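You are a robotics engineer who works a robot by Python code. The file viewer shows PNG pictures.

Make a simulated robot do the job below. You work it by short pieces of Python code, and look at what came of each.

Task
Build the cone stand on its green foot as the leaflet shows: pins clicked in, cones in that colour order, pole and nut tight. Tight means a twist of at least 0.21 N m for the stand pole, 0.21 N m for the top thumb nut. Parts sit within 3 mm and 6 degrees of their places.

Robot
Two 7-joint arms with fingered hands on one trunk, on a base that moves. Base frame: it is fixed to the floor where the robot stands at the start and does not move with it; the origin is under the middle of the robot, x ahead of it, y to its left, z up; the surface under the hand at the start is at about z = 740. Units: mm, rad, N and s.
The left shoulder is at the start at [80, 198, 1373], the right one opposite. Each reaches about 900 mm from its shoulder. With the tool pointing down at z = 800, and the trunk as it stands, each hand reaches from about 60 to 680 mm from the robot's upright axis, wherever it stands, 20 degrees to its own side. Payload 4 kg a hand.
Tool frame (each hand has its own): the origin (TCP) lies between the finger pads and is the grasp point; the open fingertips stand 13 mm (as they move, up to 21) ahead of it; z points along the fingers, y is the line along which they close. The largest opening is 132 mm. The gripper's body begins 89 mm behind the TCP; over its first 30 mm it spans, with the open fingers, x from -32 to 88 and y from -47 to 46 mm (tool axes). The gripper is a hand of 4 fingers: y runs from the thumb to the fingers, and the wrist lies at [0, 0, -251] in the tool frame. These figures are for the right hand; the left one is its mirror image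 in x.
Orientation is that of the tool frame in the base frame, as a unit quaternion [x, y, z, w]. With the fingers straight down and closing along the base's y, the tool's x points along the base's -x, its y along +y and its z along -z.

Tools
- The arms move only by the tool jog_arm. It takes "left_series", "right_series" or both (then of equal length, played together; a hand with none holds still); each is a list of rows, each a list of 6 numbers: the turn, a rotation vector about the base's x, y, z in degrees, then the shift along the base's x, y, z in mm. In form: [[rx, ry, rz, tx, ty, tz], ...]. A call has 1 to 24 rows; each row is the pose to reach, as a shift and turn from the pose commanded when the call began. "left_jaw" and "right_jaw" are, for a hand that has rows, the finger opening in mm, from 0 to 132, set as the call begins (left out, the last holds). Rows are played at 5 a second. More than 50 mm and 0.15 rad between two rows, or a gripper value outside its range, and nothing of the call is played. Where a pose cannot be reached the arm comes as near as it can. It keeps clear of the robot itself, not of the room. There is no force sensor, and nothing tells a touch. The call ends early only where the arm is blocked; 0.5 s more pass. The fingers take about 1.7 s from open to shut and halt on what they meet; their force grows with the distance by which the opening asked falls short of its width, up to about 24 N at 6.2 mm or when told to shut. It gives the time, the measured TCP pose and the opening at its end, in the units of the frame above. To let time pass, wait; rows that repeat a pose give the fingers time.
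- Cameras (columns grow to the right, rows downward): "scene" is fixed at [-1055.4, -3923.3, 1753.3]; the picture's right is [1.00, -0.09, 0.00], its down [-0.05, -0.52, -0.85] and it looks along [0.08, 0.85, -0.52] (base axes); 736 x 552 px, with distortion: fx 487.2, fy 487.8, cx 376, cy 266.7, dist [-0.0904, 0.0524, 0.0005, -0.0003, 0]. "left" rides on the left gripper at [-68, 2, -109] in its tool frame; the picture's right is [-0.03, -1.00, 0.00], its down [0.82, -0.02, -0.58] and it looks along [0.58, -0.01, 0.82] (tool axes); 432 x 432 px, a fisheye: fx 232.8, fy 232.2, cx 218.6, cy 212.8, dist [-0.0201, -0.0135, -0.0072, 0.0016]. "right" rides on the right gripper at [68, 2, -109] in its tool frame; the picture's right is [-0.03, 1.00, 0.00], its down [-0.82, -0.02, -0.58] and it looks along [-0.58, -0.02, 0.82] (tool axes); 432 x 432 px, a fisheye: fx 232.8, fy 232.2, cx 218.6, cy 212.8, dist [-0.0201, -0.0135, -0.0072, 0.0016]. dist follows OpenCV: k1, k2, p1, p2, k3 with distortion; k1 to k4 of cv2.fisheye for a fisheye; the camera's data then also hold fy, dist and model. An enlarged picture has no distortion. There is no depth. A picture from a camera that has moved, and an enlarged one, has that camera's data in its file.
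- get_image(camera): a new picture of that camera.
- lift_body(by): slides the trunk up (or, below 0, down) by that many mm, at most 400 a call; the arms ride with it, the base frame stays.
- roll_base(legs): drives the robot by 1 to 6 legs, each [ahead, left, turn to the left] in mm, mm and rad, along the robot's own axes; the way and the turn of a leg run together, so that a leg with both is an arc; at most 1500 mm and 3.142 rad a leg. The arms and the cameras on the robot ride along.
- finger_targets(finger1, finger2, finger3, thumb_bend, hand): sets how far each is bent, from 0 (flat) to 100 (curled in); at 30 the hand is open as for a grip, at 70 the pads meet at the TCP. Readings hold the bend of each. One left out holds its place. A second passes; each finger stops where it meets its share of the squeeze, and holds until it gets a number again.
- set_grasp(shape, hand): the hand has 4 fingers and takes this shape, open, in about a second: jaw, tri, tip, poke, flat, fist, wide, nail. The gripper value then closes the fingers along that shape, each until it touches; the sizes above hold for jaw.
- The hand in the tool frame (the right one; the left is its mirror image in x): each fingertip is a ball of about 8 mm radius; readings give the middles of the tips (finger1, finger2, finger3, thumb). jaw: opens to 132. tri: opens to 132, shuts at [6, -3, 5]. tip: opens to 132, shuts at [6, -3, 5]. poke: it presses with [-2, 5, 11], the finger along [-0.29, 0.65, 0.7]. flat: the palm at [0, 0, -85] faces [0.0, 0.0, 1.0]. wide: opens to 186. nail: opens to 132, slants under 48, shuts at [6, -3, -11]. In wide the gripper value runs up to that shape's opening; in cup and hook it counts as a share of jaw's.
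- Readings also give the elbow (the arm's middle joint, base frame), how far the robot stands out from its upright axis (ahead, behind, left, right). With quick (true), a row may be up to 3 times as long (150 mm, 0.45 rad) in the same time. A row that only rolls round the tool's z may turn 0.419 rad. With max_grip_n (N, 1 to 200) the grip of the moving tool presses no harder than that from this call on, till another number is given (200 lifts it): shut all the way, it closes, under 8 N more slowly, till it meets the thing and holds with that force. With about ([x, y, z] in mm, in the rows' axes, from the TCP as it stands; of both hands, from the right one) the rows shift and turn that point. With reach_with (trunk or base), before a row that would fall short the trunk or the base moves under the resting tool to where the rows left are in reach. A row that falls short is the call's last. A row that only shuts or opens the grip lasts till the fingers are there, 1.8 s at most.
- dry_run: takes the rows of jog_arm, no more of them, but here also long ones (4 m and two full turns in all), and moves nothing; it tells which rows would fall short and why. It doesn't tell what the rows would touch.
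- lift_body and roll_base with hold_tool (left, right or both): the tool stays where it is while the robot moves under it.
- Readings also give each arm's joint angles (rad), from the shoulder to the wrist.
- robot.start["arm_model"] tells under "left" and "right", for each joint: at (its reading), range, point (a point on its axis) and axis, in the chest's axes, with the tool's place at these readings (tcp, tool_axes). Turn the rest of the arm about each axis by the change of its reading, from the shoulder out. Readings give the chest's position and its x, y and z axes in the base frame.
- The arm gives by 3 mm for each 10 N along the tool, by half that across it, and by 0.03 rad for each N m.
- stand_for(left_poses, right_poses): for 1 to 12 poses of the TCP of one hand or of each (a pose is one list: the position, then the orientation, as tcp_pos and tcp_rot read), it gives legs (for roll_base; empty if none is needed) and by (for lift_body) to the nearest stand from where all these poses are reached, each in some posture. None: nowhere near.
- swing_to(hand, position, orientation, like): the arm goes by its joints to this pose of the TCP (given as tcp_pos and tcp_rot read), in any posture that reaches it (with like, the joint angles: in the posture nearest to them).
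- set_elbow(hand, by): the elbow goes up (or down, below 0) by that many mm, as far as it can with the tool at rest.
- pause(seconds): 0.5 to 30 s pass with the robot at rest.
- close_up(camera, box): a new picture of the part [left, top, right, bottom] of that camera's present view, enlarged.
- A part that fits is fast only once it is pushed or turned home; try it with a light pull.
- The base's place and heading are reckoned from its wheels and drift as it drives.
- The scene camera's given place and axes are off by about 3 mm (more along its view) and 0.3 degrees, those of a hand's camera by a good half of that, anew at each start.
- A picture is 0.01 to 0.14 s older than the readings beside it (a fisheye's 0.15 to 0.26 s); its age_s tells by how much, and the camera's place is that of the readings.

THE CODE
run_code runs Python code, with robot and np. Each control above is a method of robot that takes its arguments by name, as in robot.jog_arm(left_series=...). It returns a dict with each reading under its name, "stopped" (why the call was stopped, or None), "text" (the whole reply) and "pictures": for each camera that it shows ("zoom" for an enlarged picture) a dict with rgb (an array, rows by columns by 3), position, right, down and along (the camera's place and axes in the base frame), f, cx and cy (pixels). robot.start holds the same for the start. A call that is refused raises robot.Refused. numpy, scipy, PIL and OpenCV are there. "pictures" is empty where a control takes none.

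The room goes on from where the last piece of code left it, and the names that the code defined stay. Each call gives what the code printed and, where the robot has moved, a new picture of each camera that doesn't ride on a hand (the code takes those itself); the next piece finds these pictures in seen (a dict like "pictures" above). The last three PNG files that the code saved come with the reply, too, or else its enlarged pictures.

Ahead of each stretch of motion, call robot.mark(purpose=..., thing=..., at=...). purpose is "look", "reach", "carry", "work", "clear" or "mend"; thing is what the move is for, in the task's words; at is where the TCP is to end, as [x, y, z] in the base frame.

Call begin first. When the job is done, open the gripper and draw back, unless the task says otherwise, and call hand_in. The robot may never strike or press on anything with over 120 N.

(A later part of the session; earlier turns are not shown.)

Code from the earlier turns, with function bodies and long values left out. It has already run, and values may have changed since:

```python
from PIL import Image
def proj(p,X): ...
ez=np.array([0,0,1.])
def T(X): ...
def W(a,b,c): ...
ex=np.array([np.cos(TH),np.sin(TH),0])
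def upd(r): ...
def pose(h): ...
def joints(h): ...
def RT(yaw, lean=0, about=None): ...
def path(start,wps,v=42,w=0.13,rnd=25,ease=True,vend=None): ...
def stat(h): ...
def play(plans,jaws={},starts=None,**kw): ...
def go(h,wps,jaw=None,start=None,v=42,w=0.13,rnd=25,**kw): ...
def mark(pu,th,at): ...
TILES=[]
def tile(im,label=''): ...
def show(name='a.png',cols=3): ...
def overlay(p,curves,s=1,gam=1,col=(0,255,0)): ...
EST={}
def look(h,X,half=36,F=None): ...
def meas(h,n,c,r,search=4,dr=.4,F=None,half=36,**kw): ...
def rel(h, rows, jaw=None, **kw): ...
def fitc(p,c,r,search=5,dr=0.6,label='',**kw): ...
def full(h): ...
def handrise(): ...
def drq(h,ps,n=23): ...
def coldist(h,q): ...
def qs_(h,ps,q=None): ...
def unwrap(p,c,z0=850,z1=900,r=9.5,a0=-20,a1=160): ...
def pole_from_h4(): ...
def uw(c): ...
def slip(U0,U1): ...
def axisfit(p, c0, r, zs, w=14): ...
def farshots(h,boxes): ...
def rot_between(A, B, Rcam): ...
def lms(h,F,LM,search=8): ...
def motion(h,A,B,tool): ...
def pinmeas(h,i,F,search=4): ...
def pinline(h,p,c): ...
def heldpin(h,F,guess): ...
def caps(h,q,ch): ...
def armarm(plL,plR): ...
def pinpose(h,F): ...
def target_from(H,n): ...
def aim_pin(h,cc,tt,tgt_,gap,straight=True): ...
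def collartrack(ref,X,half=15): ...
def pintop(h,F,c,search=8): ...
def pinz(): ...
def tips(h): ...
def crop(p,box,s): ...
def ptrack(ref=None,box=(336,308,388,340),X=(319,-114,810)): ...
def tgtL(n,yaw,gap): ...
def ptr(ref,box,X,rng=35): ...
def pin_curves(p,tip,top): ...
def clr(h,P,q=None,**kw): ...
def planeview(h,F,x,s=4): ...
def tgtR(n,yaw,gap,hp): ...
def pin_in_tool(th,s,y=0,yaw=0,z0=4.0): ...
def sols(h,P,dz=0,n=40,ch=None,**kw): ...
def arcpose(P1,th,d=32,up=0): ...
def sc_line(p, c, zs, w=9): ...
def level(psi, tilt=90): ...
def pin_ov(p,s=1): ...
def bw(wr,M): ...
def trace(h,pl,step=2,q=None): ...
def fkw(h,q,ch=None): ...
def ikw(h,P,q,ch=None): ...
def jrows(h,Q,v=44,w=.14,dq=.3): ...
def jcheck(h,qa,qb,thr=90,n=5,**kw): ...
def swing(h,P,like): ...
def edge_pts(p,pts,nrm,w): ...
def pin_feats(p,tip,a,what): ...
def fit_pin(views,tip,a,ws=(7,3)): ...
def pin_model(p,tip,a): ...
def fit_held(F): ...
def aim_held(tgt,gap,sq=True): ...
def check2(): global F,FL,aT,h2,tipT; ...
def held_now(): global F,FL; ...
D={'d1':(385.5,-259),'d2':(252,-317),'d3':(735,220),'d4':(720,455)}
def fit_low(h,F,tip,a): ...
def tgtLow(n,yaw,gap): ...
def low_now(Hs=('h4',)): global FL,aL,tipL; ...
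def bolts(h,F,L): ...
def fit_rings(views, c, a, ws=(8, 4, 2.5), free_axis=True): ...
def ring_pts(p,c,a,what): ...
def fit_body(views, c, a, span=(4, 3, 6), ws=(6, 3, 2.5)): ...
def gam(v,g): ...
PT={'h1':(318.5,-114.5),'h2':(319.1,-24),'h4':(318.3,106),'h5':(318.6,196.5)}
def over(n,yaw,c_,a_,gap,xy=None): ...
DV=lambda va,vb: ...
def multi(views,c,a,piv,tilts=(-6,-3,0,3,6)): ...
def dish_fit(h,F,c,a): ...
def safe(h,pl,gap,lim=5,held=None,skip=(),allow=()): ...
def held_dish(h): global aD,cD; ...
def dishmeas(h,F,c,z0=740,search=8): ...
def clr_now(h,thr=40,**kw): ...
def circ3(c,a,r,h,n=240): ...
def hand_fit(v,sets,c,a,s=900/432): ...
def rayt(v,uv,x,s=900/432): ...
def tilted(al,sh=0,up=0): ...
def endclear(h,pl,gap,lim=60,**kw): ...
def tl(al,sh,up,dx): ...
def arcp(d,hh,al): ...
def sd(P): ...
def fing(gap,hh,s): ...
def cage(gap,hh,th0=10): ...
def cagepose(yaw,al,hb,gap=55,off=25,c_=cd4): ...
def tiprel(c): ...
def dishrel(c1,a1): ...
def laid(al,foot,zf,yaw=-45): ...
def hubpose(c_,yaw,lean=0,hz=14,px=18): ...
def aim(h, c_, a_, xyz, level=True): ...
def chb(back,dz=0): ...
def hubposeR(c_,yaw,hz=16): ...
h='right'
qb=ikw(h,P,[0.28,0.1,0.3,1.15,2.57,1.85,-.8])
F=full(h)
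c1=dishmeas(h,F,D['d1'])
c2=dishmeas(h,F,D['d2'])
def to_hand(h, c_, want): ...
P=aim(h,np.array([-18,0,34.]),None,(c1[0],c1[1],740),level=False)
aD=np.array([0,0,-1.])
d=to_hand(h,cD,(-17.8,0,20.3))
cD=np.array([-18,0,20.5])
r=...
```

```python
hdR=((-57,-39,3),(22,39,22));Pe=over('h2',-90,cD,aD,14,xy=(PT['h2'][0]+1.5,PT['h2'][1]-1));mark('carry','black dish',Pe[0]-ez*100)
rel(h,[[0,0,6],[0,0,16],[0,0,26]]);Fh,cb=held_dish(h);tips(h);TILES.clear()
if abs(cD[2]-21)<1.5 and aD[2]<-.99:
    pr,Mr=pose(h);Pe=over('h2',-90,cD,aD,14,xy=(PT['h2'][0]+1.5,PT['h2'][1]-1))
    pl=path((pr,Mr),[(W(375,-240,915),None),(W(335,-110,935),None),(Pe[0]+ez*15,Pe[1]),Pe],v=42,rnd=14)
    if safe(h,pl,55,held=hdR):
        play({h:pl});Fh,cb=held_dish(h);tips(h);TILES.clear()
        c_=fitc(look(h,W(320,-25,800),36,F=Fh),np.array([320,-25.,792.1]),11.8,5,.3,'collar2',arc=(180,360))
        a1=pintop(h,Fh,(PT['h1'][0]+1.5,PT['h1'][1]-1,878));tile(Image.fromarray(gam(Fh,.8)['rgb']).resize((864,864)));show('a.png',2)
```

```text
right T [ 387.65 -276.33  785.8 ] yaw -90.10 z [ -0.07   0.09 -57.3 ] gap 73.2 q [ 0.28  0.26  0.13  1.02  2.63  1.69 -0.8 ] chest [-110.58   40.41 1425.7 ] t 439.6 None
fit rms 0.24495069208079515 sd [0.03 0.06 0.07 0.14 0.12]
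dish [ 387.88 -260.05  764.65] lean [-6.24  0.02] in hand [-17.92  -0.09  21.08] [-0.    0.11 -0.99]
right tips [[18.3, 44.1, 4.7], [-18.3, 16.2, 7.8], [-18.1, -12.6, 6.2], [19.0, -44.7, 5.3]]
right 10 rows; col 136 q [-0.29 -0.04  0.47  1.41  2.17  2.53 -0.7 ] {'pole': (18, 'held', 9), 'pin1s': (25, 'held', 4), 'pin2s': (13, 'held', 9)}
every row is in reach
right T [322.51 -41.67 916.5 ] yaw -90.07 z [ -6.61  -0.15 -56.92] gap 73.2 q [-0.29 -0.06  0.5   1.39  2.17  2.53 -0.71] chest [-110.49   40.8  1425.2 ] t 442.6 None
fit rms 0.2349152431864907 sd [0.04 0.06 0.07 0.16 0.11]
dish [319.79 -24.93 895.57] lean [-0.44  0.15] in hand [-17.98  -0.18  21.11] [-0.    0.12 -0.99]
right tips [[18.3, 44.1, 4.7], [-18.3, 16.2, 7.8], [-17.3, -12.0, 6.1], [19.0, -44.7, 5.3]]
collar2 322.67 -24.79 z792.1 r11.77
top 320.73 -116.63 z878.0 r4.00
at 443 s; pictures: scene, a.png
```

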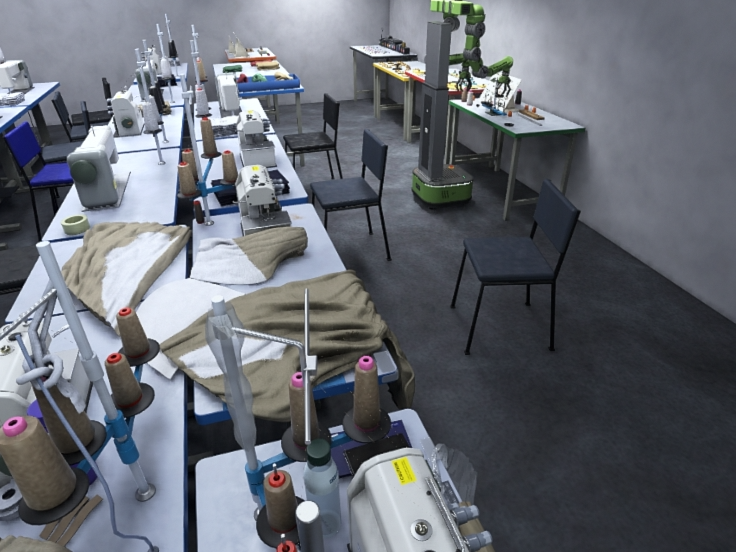

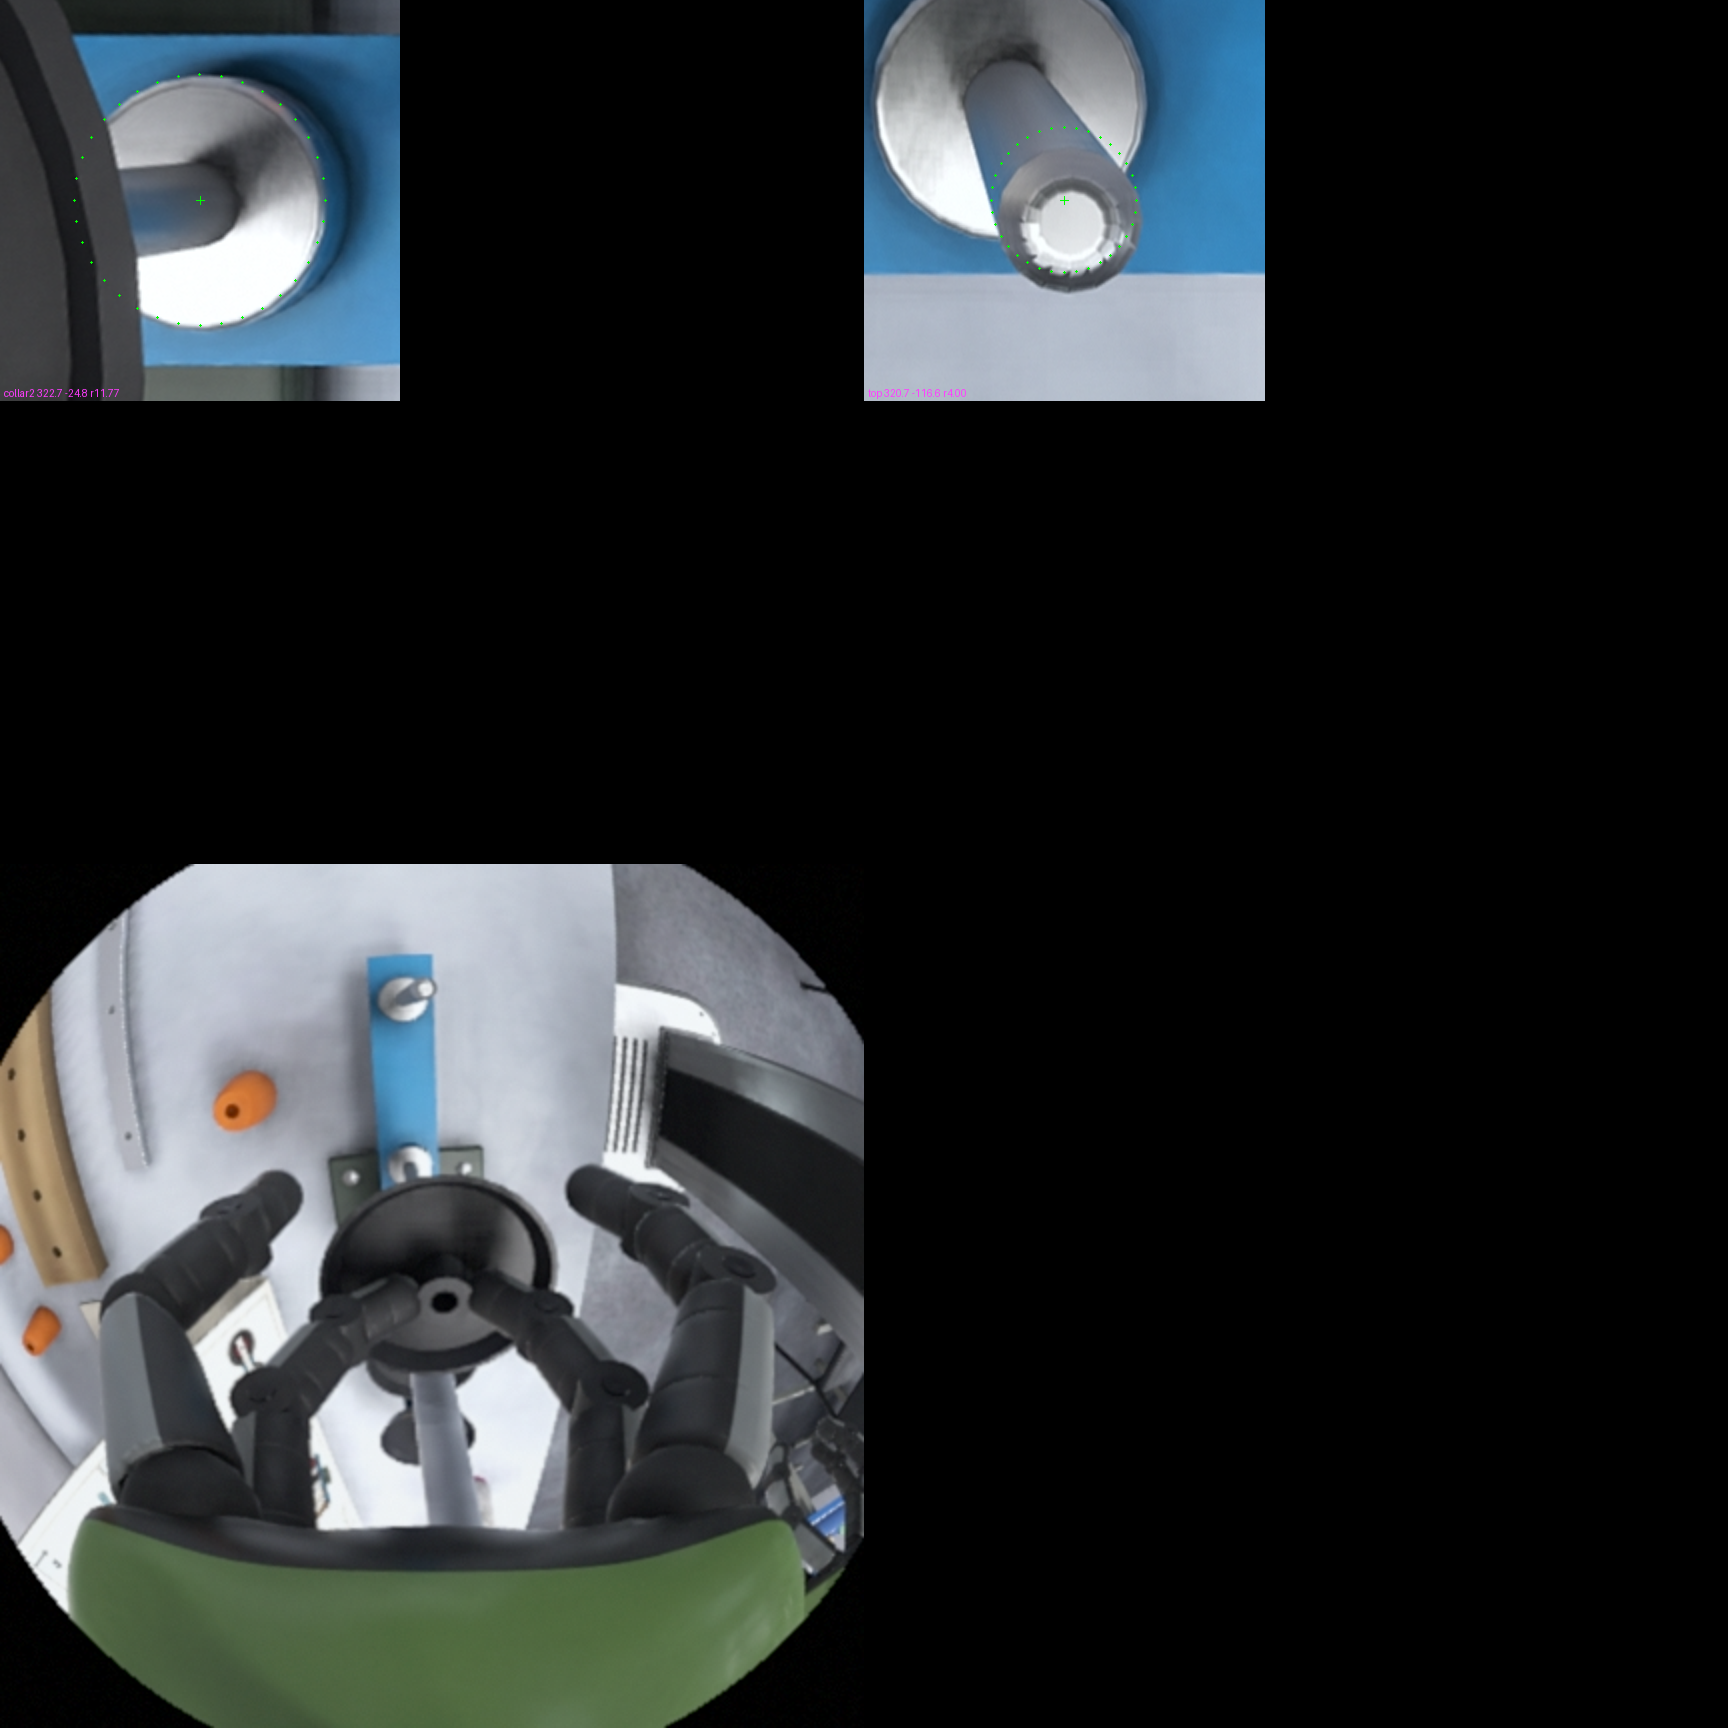

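```python
a1=fitc(look(h,W(320,-117,878),26,F=Fh),np.array([319.6,-117,878]),4.0,.6,0,'top')
c1_=fitc(look(h,W(321,-115,792),26,F=Fh),np.array([322,-115.,792.1]),11.8,3,.3,'collar1')
s_=look('scene',W(319,-70,845),14);tile(overlay(s_,[proj(s_,np.array([W(319+dx,y_,z) for z in range(795,900,10)])) for y_ in (-114.5,-24) for dx in (0,)],1.3));show('a.png',2)
```

```text
top 319.67 -116.91 z878.0 r4.00
collar1 322.47 -115.37 z792.1 r11.78
at 443 s; pictures: a.png
```

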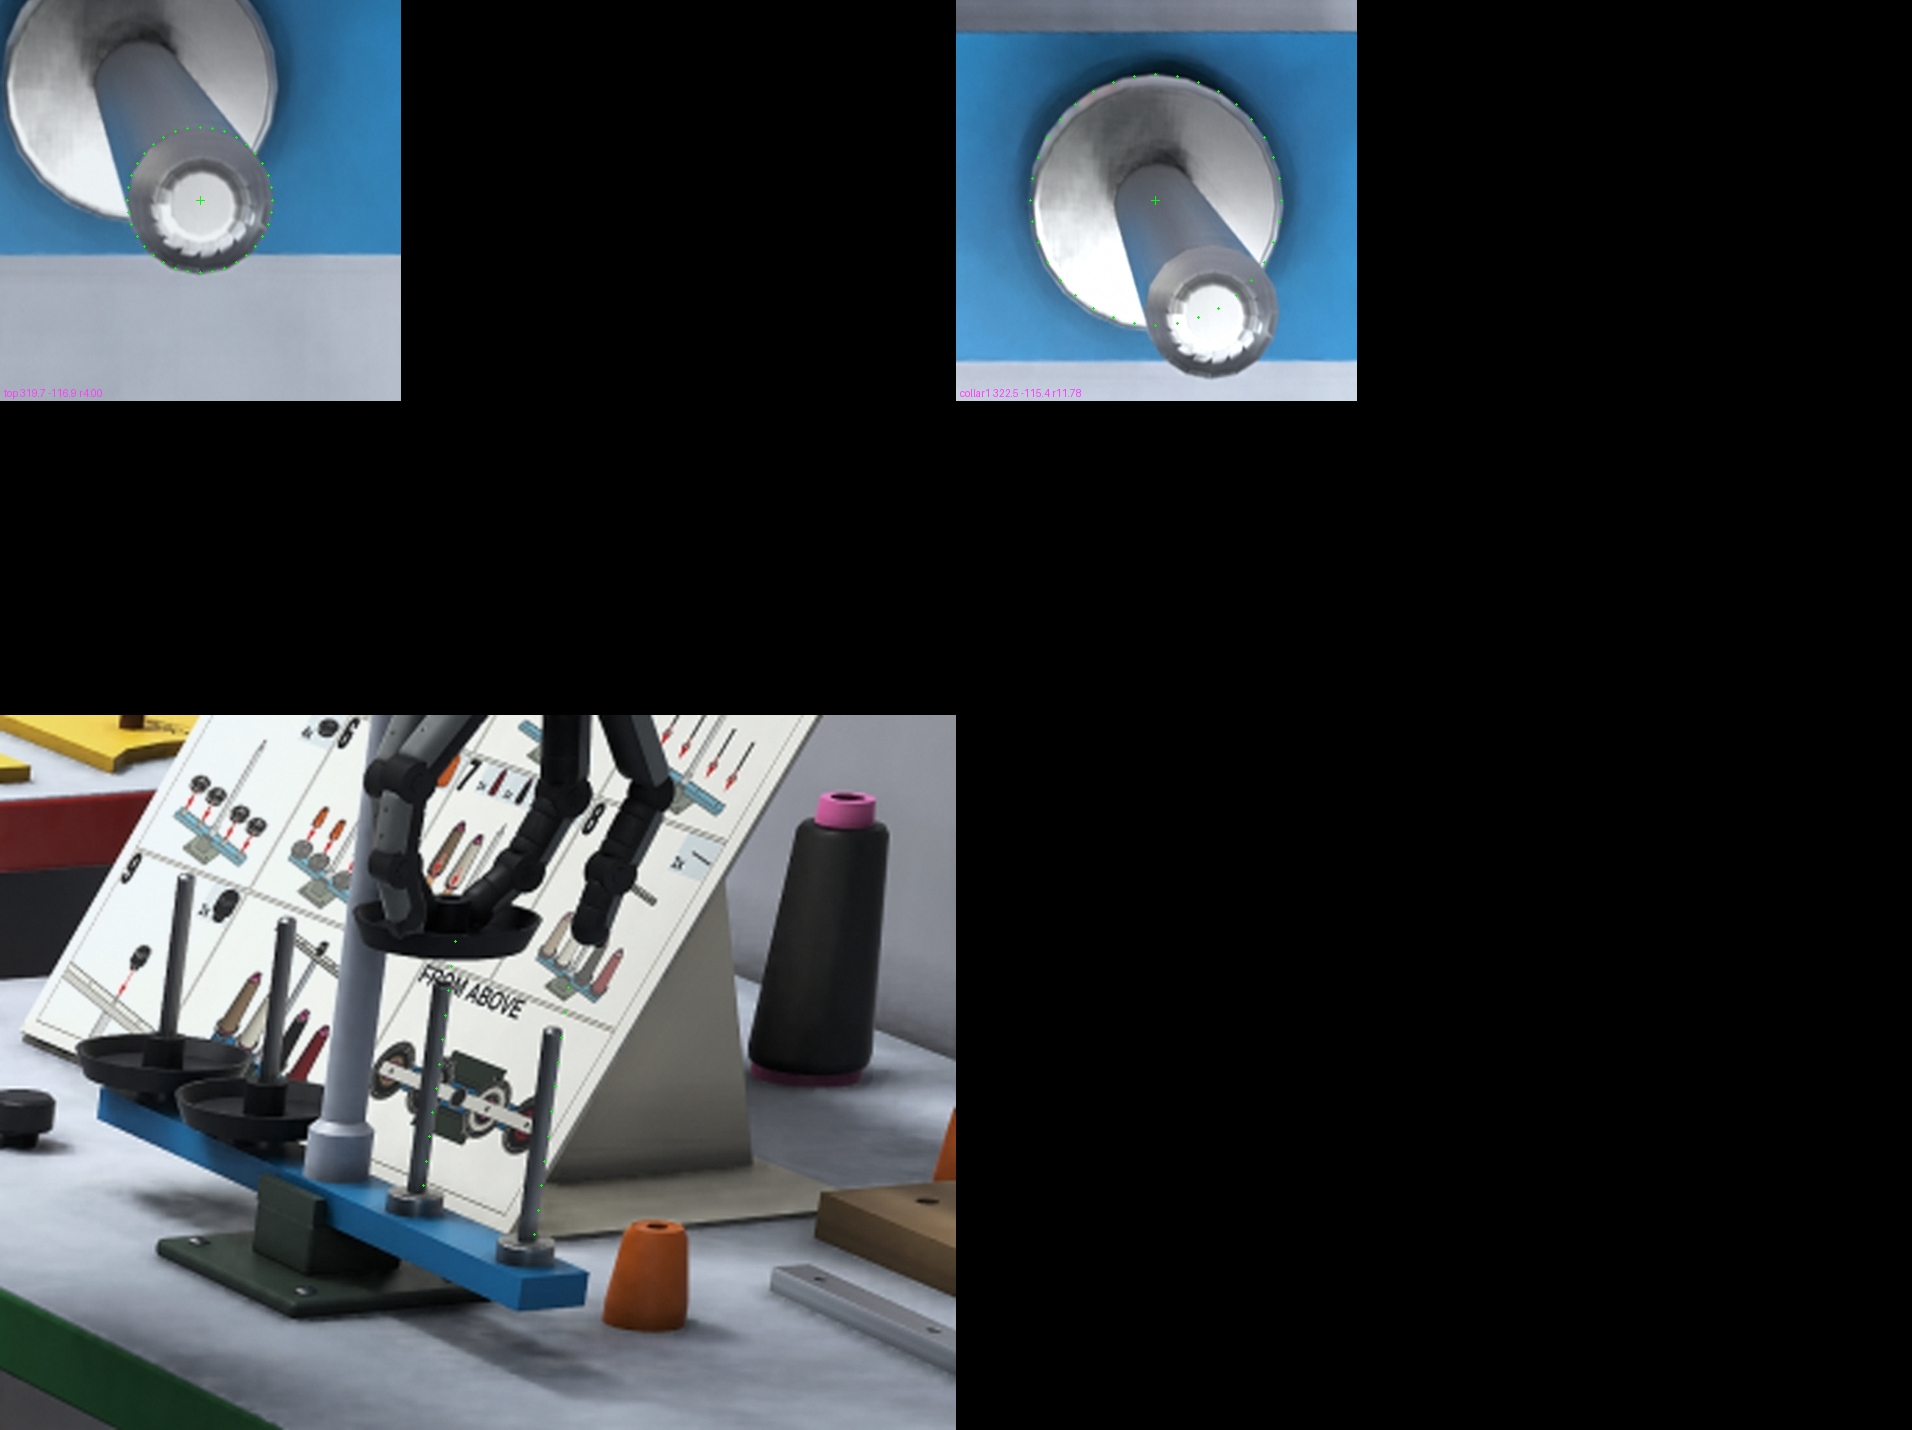

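```python
rel(h,[[1.8,0,-5],[1.8,0,-12]]);Fh,cb=held_dish(h);TILES.clear()
c_=fitc(look(h,W(322,-25,800),36,F=Fh),np.array([322.5,-25.,792.1]),11.8,3,.3,'collar2',arc=(180,360));e=c_[:2]+[-.7,0]-cb[:2];print(e);z0=cD[2]
if np.hypot(*e)<2.5:
    rel(h,[[e[0],e[1],-2],[e[0],e[1],-6],[e[0],e[1],-10]]);Fh,cb=held_dish(h);tips(h);print(cD[2]-z0)
show('a.png',3)
```

```text
right T [325.79 -43.03 904.7 ] yaw -89.92 z [ -6.59   0.01 -56.92] gap 73.2 q [-0.29 -0.03  0.45  1.38  2.21  2.47 -0.66] chest [-110.06   40.9  1425.2 ] t 444.0 None
fit rms 0.16504842515766951 sd [0.04 0.06 0.07 0.15 0.11]
dish [323.08 -25.92 883.69] lean [-0.42  0.15] in hand [-17.93  -0.19  21.03] [-0.    0.12 -0.99]
collar2 323.79 -24.73 z792.1 r11.74
[0.   1.18]
right T [324.91 -42.83 892.9 ] yaw -90.07 z [ -6.61  -0.15 -56.92] gap 73.2 q [-0.29 -0.01  0.41  1.37  2.26  2.41 -0.62] chest [-110.25   40.95 1425.2 ] t 445.3 None
fit rms 0.2157171424992672 sd [0.04 0.06 0.07 0.15 0.12]
dish [322.86 -24.41 871.98] lean [-0.58  0.34] in hand [-17.93  -0.19  21.06] [-0.    0.13 -0.99]
right tips [[18.3, 44.1, 4.7], [-18.3, 16.2, 7.8], [-17.3, -12.0, 6.1], [19.0, -44.7, 5.3]]
0.03398864524418599
at 446 s; pictures: scene, a.png
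```

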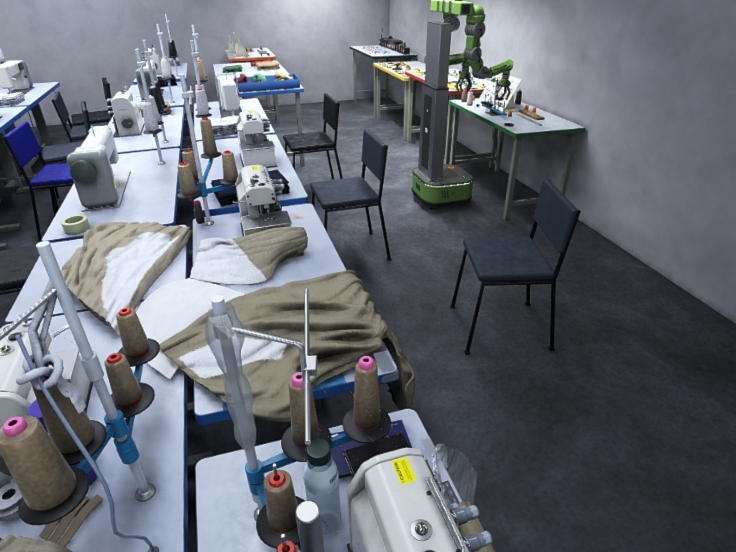

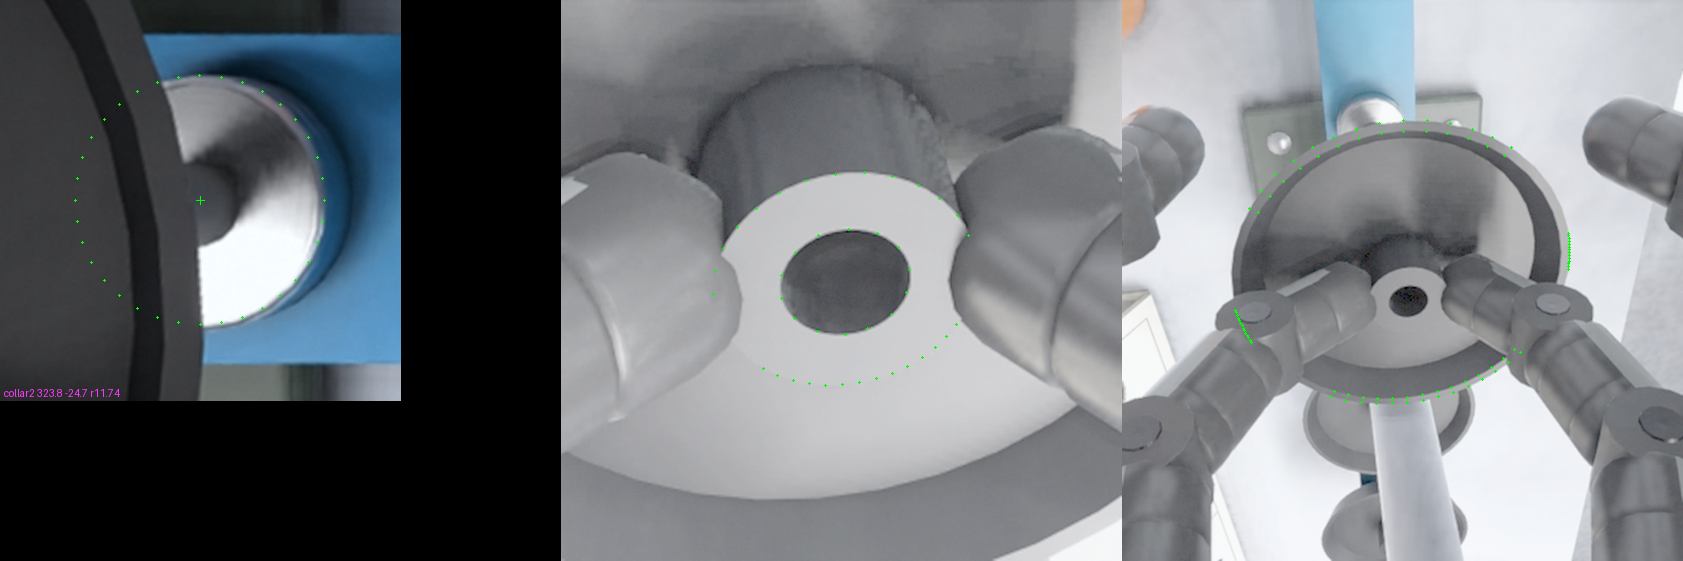

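```python
pr,Mr=pose(h);pl=path((pr,Mr),[(pr+W(.3,0,-77.5),None)],v=16)
if safe(h,pl,45,skip=('pin2s',)):
    play({h:pl});Fh,cb=held_dish(h);TILES.clear()
    if cb[2]<797.5:
        pr,Mr=pose(h);Pn=hubposeR(c2,-90,28.5);mark('clear','black dish',pr+ez*100)
        upd(robot.finger_targets(finger2=60,finger3=60,hand=h))
        pl=path((pr,Mr),[(pr+ez*85,None),(W(322,-70,930),RT(-90)),(W(305,-200,920),None),(Pn[0]+W(4,10,45),None),Pn],v=40,rnd=12)
        if safe(h,pl,60,allow=('pin2s',)):
            play({h:pl[:4]});mark('reach','black dish',Pn[0]-ez*13);play({h:pl[4:]},starts={h:pl[3]})
            F=full(h);c2=dishmeas(h,F,c2);cD=EST[h][1].T@(W(c2[0],c2[1],740)-EST[h][0]);aD=np.array([0,0,-1.]);Fh,cb=held_dish(h);tips(h)
tile(look('scene',W(319,-20,830),14));show('a.png',2)
```

```text
right 7 rows; col 154 q [-0.29  0.09  0.21  1.25  2.49  2.04 -0.39] {'pole': (23, 'wrist', 6), 'bar': (21, 'fing', 6), 'pin1s': (26, 'cam', 6)}
every row is in reach
right T [324.67 -42.98 815.4 ] yaw -90.07 z [ -6.61  -0.15 -56.92] gap 73.2 q [-0.29  0.08  0.21  1.25  2.49  2.04 -0.39] chest [-110.14   41.02 1425.2 ] t 447.5 None
fit rms 0.26581273609496214 sd [0.04 0.06 0.07 0.15 0.12]
dish [322.79 -24.47 795.33] lean [-0.63  0.43] in hand [-17.96  -0.07  21.05] [-0.01  0.13 -0.99]
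right 14 rows; col 114 q [ 0.56 -0.1   0.22  1.34  2.6   1.75 -1.1 ] {'pole': (31, 'wrist', 0), 'pin2s': (19, 'fing', 1)}
every row is in reach
right T [322.88 -79.6  927.5 ] yaw -90.10 z [  0.05   0.48 -57.3 ] gap 73.2 q [-0.21 -0.17  0.51  1.56  2.21  2.44 -0.72] chest [-113.2    40.18 1426.7 ] t 450.4 None
right T [ 254.11 -338.39  772.6 ] yaw -90.03 z [  0.34   0.12 -57.3 ] gap 73.2 q [ 0.57 -0.11  0.24  1.32  2.61  1.74 -1.1 ] chest [-111.33   40.27 1424.1 ] t 453.4 None
hub 255.03 -318.49 z758.2 r4.45
fit rms 0.19213470891286355 sd [0.03 0.07 0.08 0.14 0.15]
dish [ 255.12 -318.98  740.73] lean [-0.25  0.3 ] in hand [-20.1   -0.86  32.53] [-0.01 -0.   -1.  ]
right tips [[18.3, 44.1, 4.7], [-18.1, 25.2, 5.0], [-17.7, -24.8, 6.2], [19.0, -44.7, 5.3]]
at 454 s; pictures: scene, a.png
```

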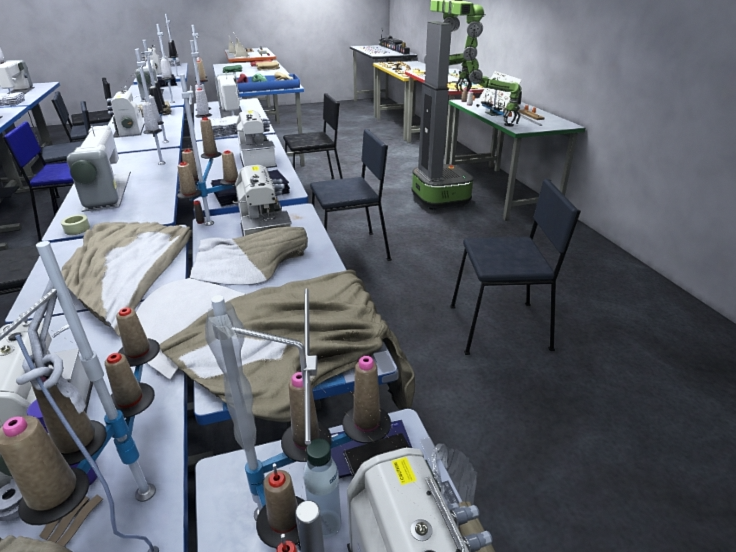

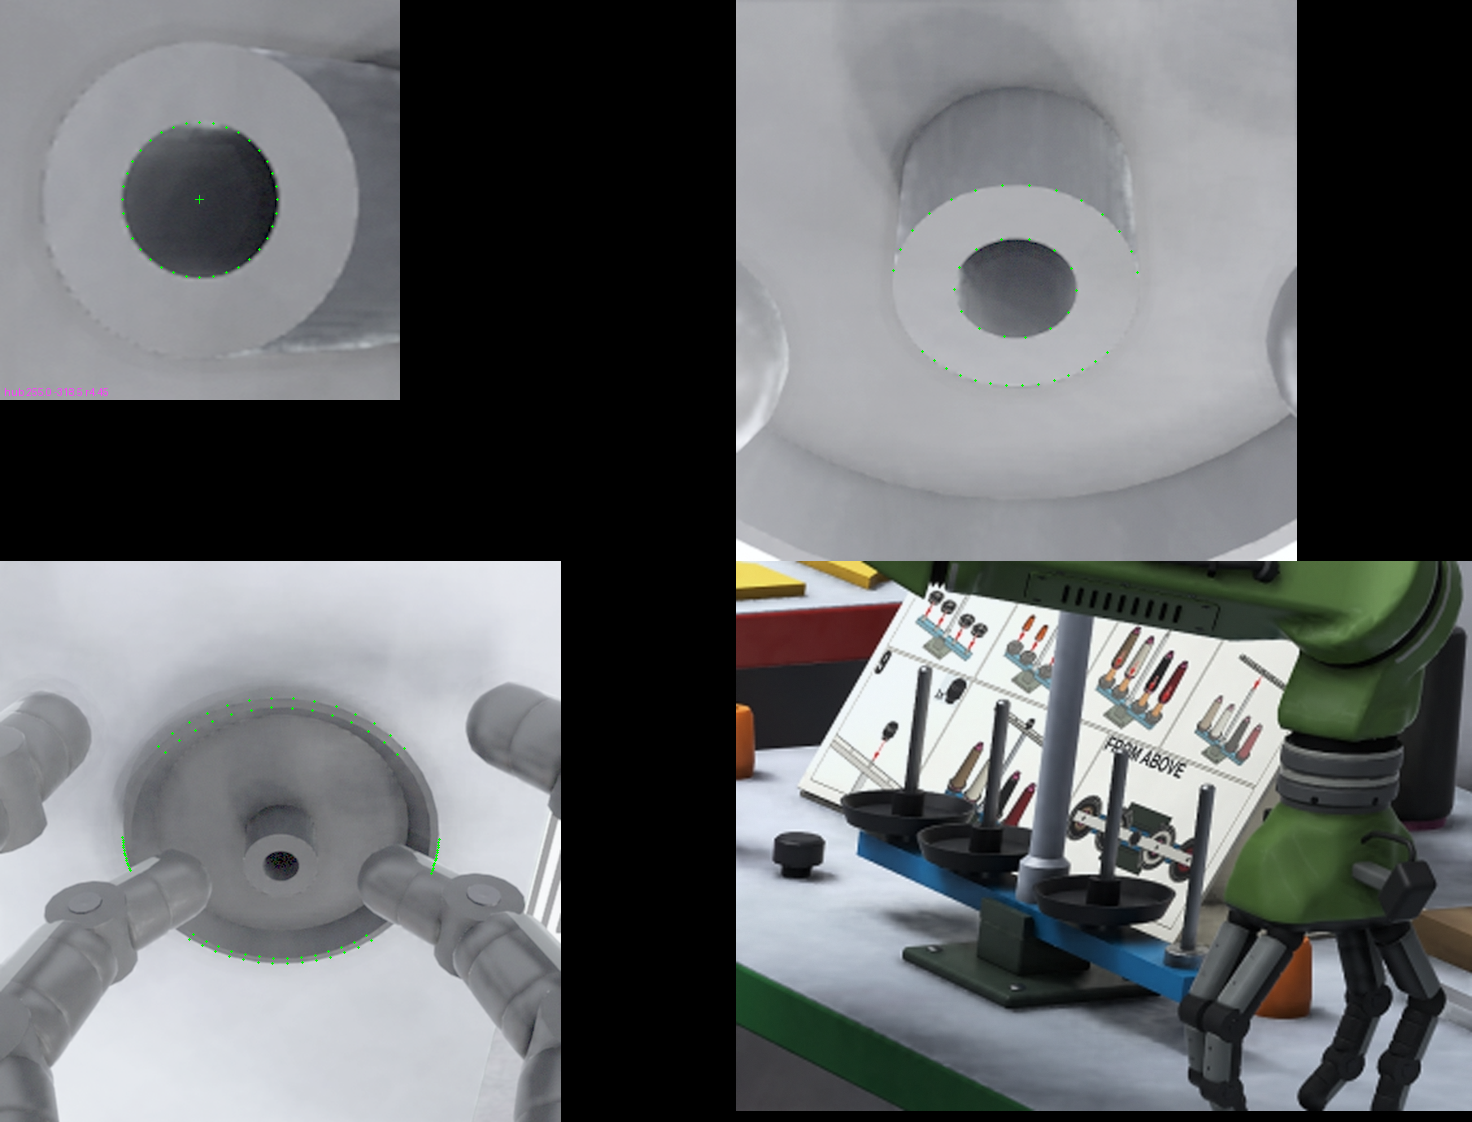

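```python
d=to_hand(h,cD,(-17.8,0,20.2));rel(h,[[d[0],d[1],d[2]*.55],list(d)])
cD=np.array([-18,0,20.5]);Fh,cb=held_dish(h);TILES.clear()
if 19.3<cD[2]<21.5 and abs(cD[0]+17.8)<2:
    r=upd(robot.finger_targets(finger2=68,finger3=68,hand=h));tips(h)
    tt=np.array(r['right_fingertips'])
    if tt[1,1]-tt[2,1]<32:
        xy=(321,-116);Pe=over('h1',-90,cD,aD,14,xy=xy);mark('carry','black dish',Pe[0]-ez*100)
        rel(h,[[0,0,6],[0,0,16],[0,0,26]]);Fh,cb=held_dish(h);tips(h);TILES.clear()
        if abs(cD[2]-21)<2 and aD[2]<-.985:
            pr,Mr=pose(h);Pe=over('h1',-90,cD,aD,14,xy=xy)
            pl=path((pr,Mr),[(W(290,-280,900),None),(W(320,-180,935),Pe[1]),(Pe[0]+ez*12,Pe[1]),Pe],v=42,rnd=14)
            if safe(h,pl,55,held=hdR):
                play({h:pl});Fh,cb=held_dish(h);tips(h);TILES.clear()
                c_=fitc(look(h,W(322,-115,800),36,F=Fh),np.array([322,-115.,792.1]),11.8,5,.3,'collar1',arc=(180,360))
                tile(look('scene',W(319,-110,860),12))
    else: Fh,cb=held_dish(h)
show('a.png',2)
```

```text
right T [ 257.05 -335.37  761.  ] yaw -90.03 z [  0.34   0.12 -57.3 ] gap 73.2 q [ 0.56 -0.09  0.22  1.29  2.63  1.69 -1.07] chest [-111.16   40.13 1424.1 ] t 454.8 None
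fit rms 0.14390038897282023 sd [0.02 0.06 0.06 0.12 0.12]
dish [ 254.83 -318.16  740.67] lean [-0.07  0.17] in hand [-16.42   1.06  20.37] [-0. -0. -1.]
right tips [[18.3, 44.1, 4.7], [-17.2, 14.5, 6.7], [-18.0, -13.5, 7.4], [19.0, -44.7, 5.3]]
right T [ 255.   -332.23  786.9 ] yaw -90.10 z [  0.41   0.03 -57.3 ] gap 73.2 q [ 0.55 -0.14  0.28  1.36  2.58  1.8  -1.11] chest [-111.43   40.29 1424.1 ] t 457.6 None
fit rms 0.2371110651448789 sd [0.03 0.06 0.06 0.13 0.13]
dish [ 255.64 -317.87  766.21] lean [-0.33 -0.13] in hand [-16.33   0.28  21.61] [ 0.  0. -1.]
right tips [[18.3, 44.1, 4.7], [-17.2, 14.5, 6.7], [-18.0, -13.5, 7.4], [19.0, -44.7, 5.3]]
right 9 rows; col 114 q [-0.07 -0.19  0.5   1.57  2.24  2.39 -0.83] {'pin1s': (14, 'held', 8)}
every row is in reach
right T [ 324.14 -129.84  913.2 ] yaw -90.19 z [  0.07  -0.09 -57.3 ] gap 73.2 q [-0.07 -0.2   0.51  1.55  2.25  2.37 -0.82] chest [-111.12   40.73 1424.1 ] t 460.4 None
fit rms 0.21968810547236173 sd [0.02 0.06 0.06 0.12 0.11]
dish [ 322.64 -114.89  892.24] lean [ 0.2  -0.16] in hand [-16.32   0.32  21.69] [ 0. -0. -1.]
right tips [[18.3, 44.1, 4.7], [-17.2, 14.5, 6.7], [-18.0, -13.5, 7.4], [19.0, -44.7, 5.3]]
collar1 322.02 -114.35 z792.1 r11.73
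at 461 s; pictures: scene, a.png
```

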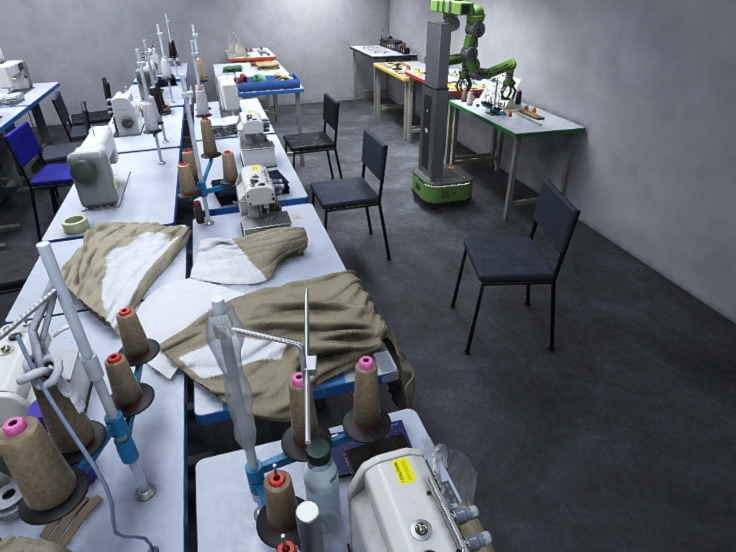

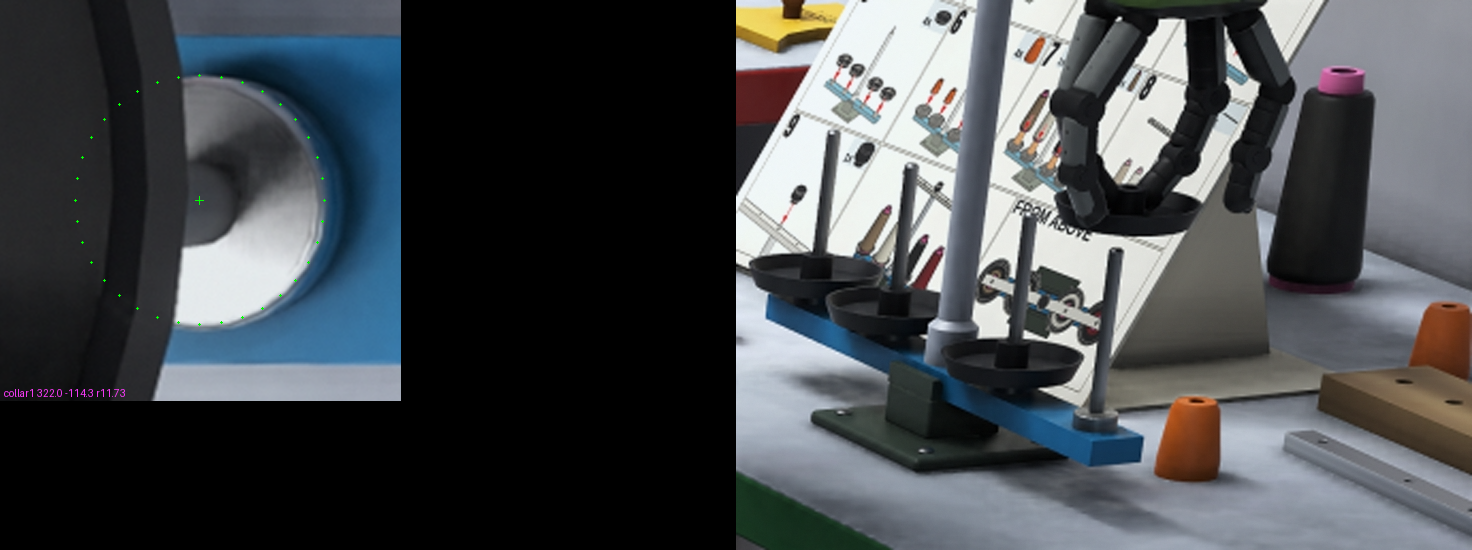

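```python
rel(h,[[-3.3,-.4,-4],[-3.3,-.4,-9]]);Fh,cb=held_dish(h);TILES.clear()
c_=fitc(look(h,W(322,-115,800),36,F=Fh),np.array([322,-115.,792.1]),11.8,3,.3,'collar1',arc=(180,360));e=c_[:2]+[-2.4,-1.3]-cb[:2];print(e);z0=cD[2]
s_=look('scene',W(319,-114.5,880),7);print(sc_line(s_,(319,-114.5),[850,860,870]))
tile(overlay(s_,[proj(s_,circ3(W(319-2.5-1.2,-114.5,883),ez+0*ex,39,11,60))],1.3));show('a.png',2)
```

```text
right T [ 318.71 -133.42  906.3 ] yaw -90.10 z [  0.07  -0.09 -57.3 ] gap 73.2 q [-0.07 -0.21  0.49  1.56  2.28  2.33 -0.8 ] chest [-111.31   42.62 1425.2 ] t 461.5 None
fit rms 0.22703670298390072 sd [0.02 0.06 0.06 0.13 0.12]
dish [ 318.74 -117.54  884.49] lean [ 0.26 -0.15] in hand [-16.33   0.32  21.71] [ 0.01 -0.   -1.  ]
collar1 323.10 -115.62 z792.1 r11.65
[1.96 0.62]
[ 4.62 -3.88 -4.16]
at 462 s; pictures: scene, a.png
```

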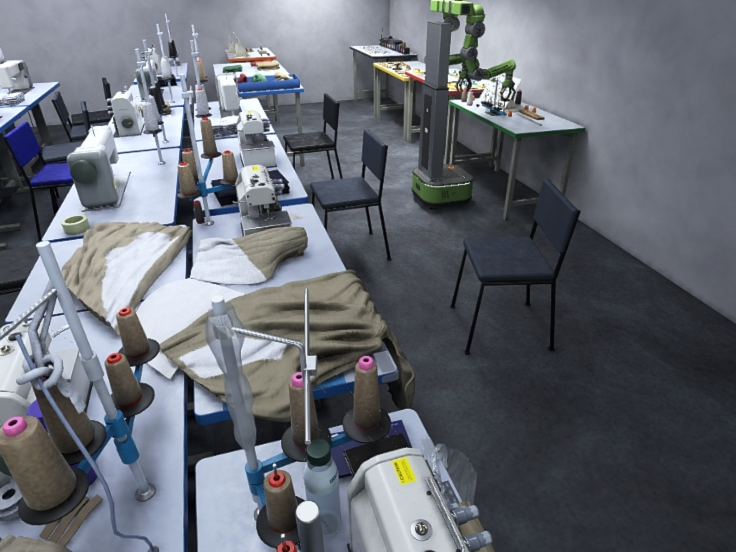

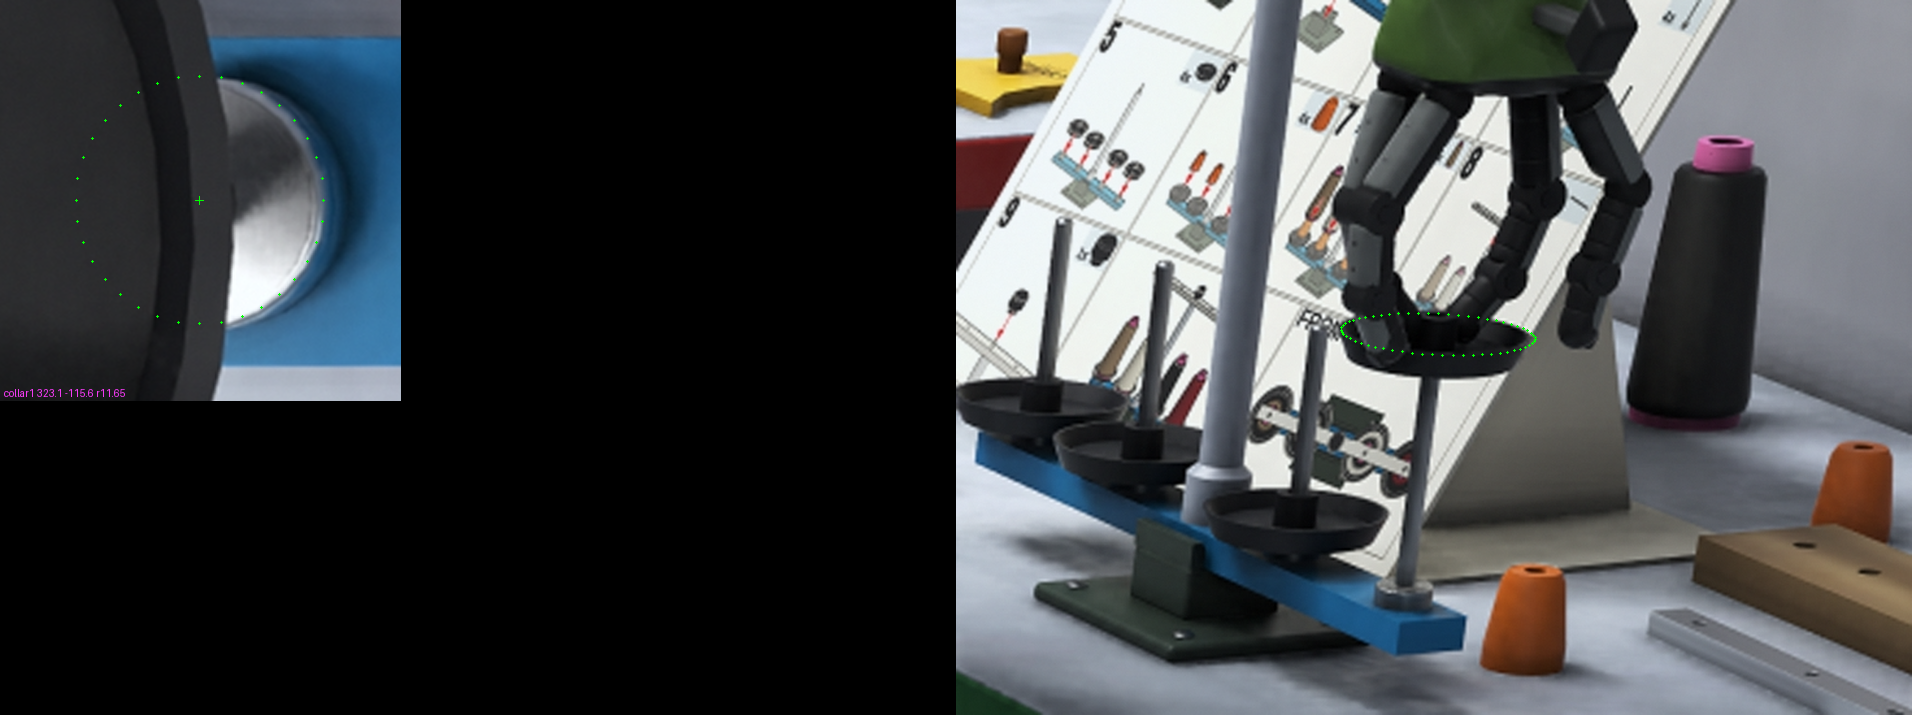

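```python
rel(h,[[.8,.8,-3],[.8,.8,-7],[.8,.8,-11.5]]);Fh,cb=held_dish(h);TILES.clear();print(cD[2]-z0)
if abs(cD[2]-z0)<.8 and cb[2]<876 and aD[2]<-.995:
    pr,Mr=pose(h);pl=path((pr,Mr),[(pr+W(1.3,.7,795-cb[2]),None)],v=16)
    if safe(h,pl,45,skip=('pin1s',)):
        play({h:pl});Fh,cb=held_dish(h);TILES.clear()
        o1=meas(h,'or1',(416,-65,781),4.4,search=8,dr=.3,F=Fh)
tile(look('scene',W(319,-20,830),14));show('a.png',2)
```

```text
right T [ 319.18 -131.79  895.3 ] yaw -90.10 z [  0.07  -0.09 -57.3 ] gap 73.2 q [-0.07 -0.19  0.46  1.55  2.31  2.28 -0.76] chest [-111.09   42.68 1425.2 ] t 462.9 None
fit rms 0.1868306221304456 sd [0.02 0.06 0.06 0.12 0.11]
dish [ 318.43 -115.83  874.07] lean [-0.1   0.92] in hand [-15.98   0.17  21.62] [-0.01  0.   -1.  ]
-0.08965491714855389
right 7 rows; col 130 q [-0.07 -0.09  0.27  1.42  2.51  1.93 -0.55] {'bar': (20, 'fing', 6)}
every row is in reach
right T [ 320.35 -130.72  815.4 ] yaw -90.19 z [  0.07  -0.09 -57.3 ] gap 73.2 q [-0.07 -0.1   0.27  1.42  2.52  1.93 -0.55] chest [-110.66   42.78 1425.2 ] t 465.3 None
fit rms 0.2320858487041888 sd [0.03 0.06 0.06 0.13 0.12]
dish [ 321.27 -114.67  792.54] lean [-2.29  0.51] in hand [-16.33  -1.08  21.71] [-0.01  0.04 -1.  ]
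or1 416.76 -65.83 z781.0 r4.40
at 466 s; pictures: scene, a.png
```

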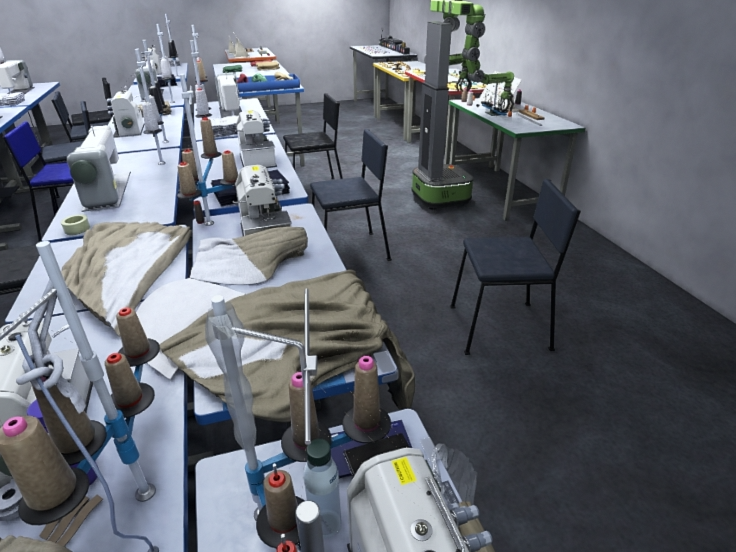

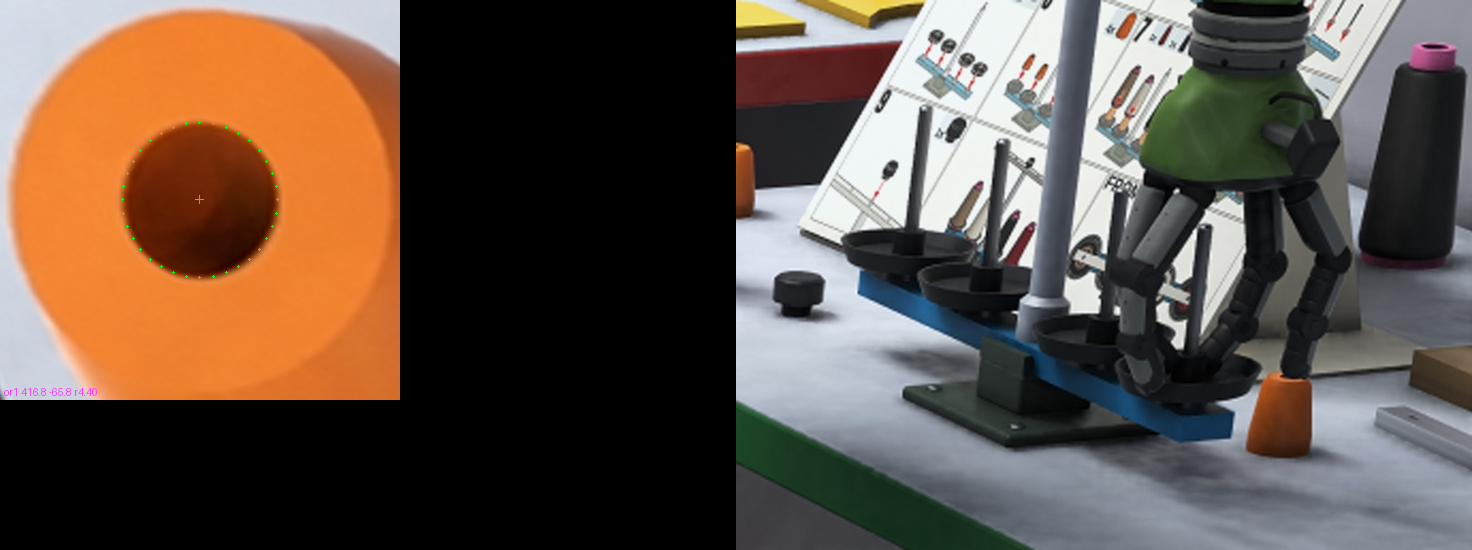

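```python
v=look(h,W(o1[0],o1[1],762),30,F=Fh);c0=W(o1[0],o1[1],740)
tile(overlay(v,[proj(v,circ3(c0,ez+0*ex,r_,h_,48)) for r_,h_ in ((17.5,0),(10.75,41))],2))
s_=look('scene',W(414,-64.5,762),4);c0s=W(414-2.5,-64.5,740)
tile(overlay(s_,[proj(s_,circ3(c0s,ez+0*ex,r_,h_,24)) for r_,h_ in ((17.5,0),(10.75,41))],1.3));show('a.png',2)
```

```text
at 466 s; pictures: a.png
```

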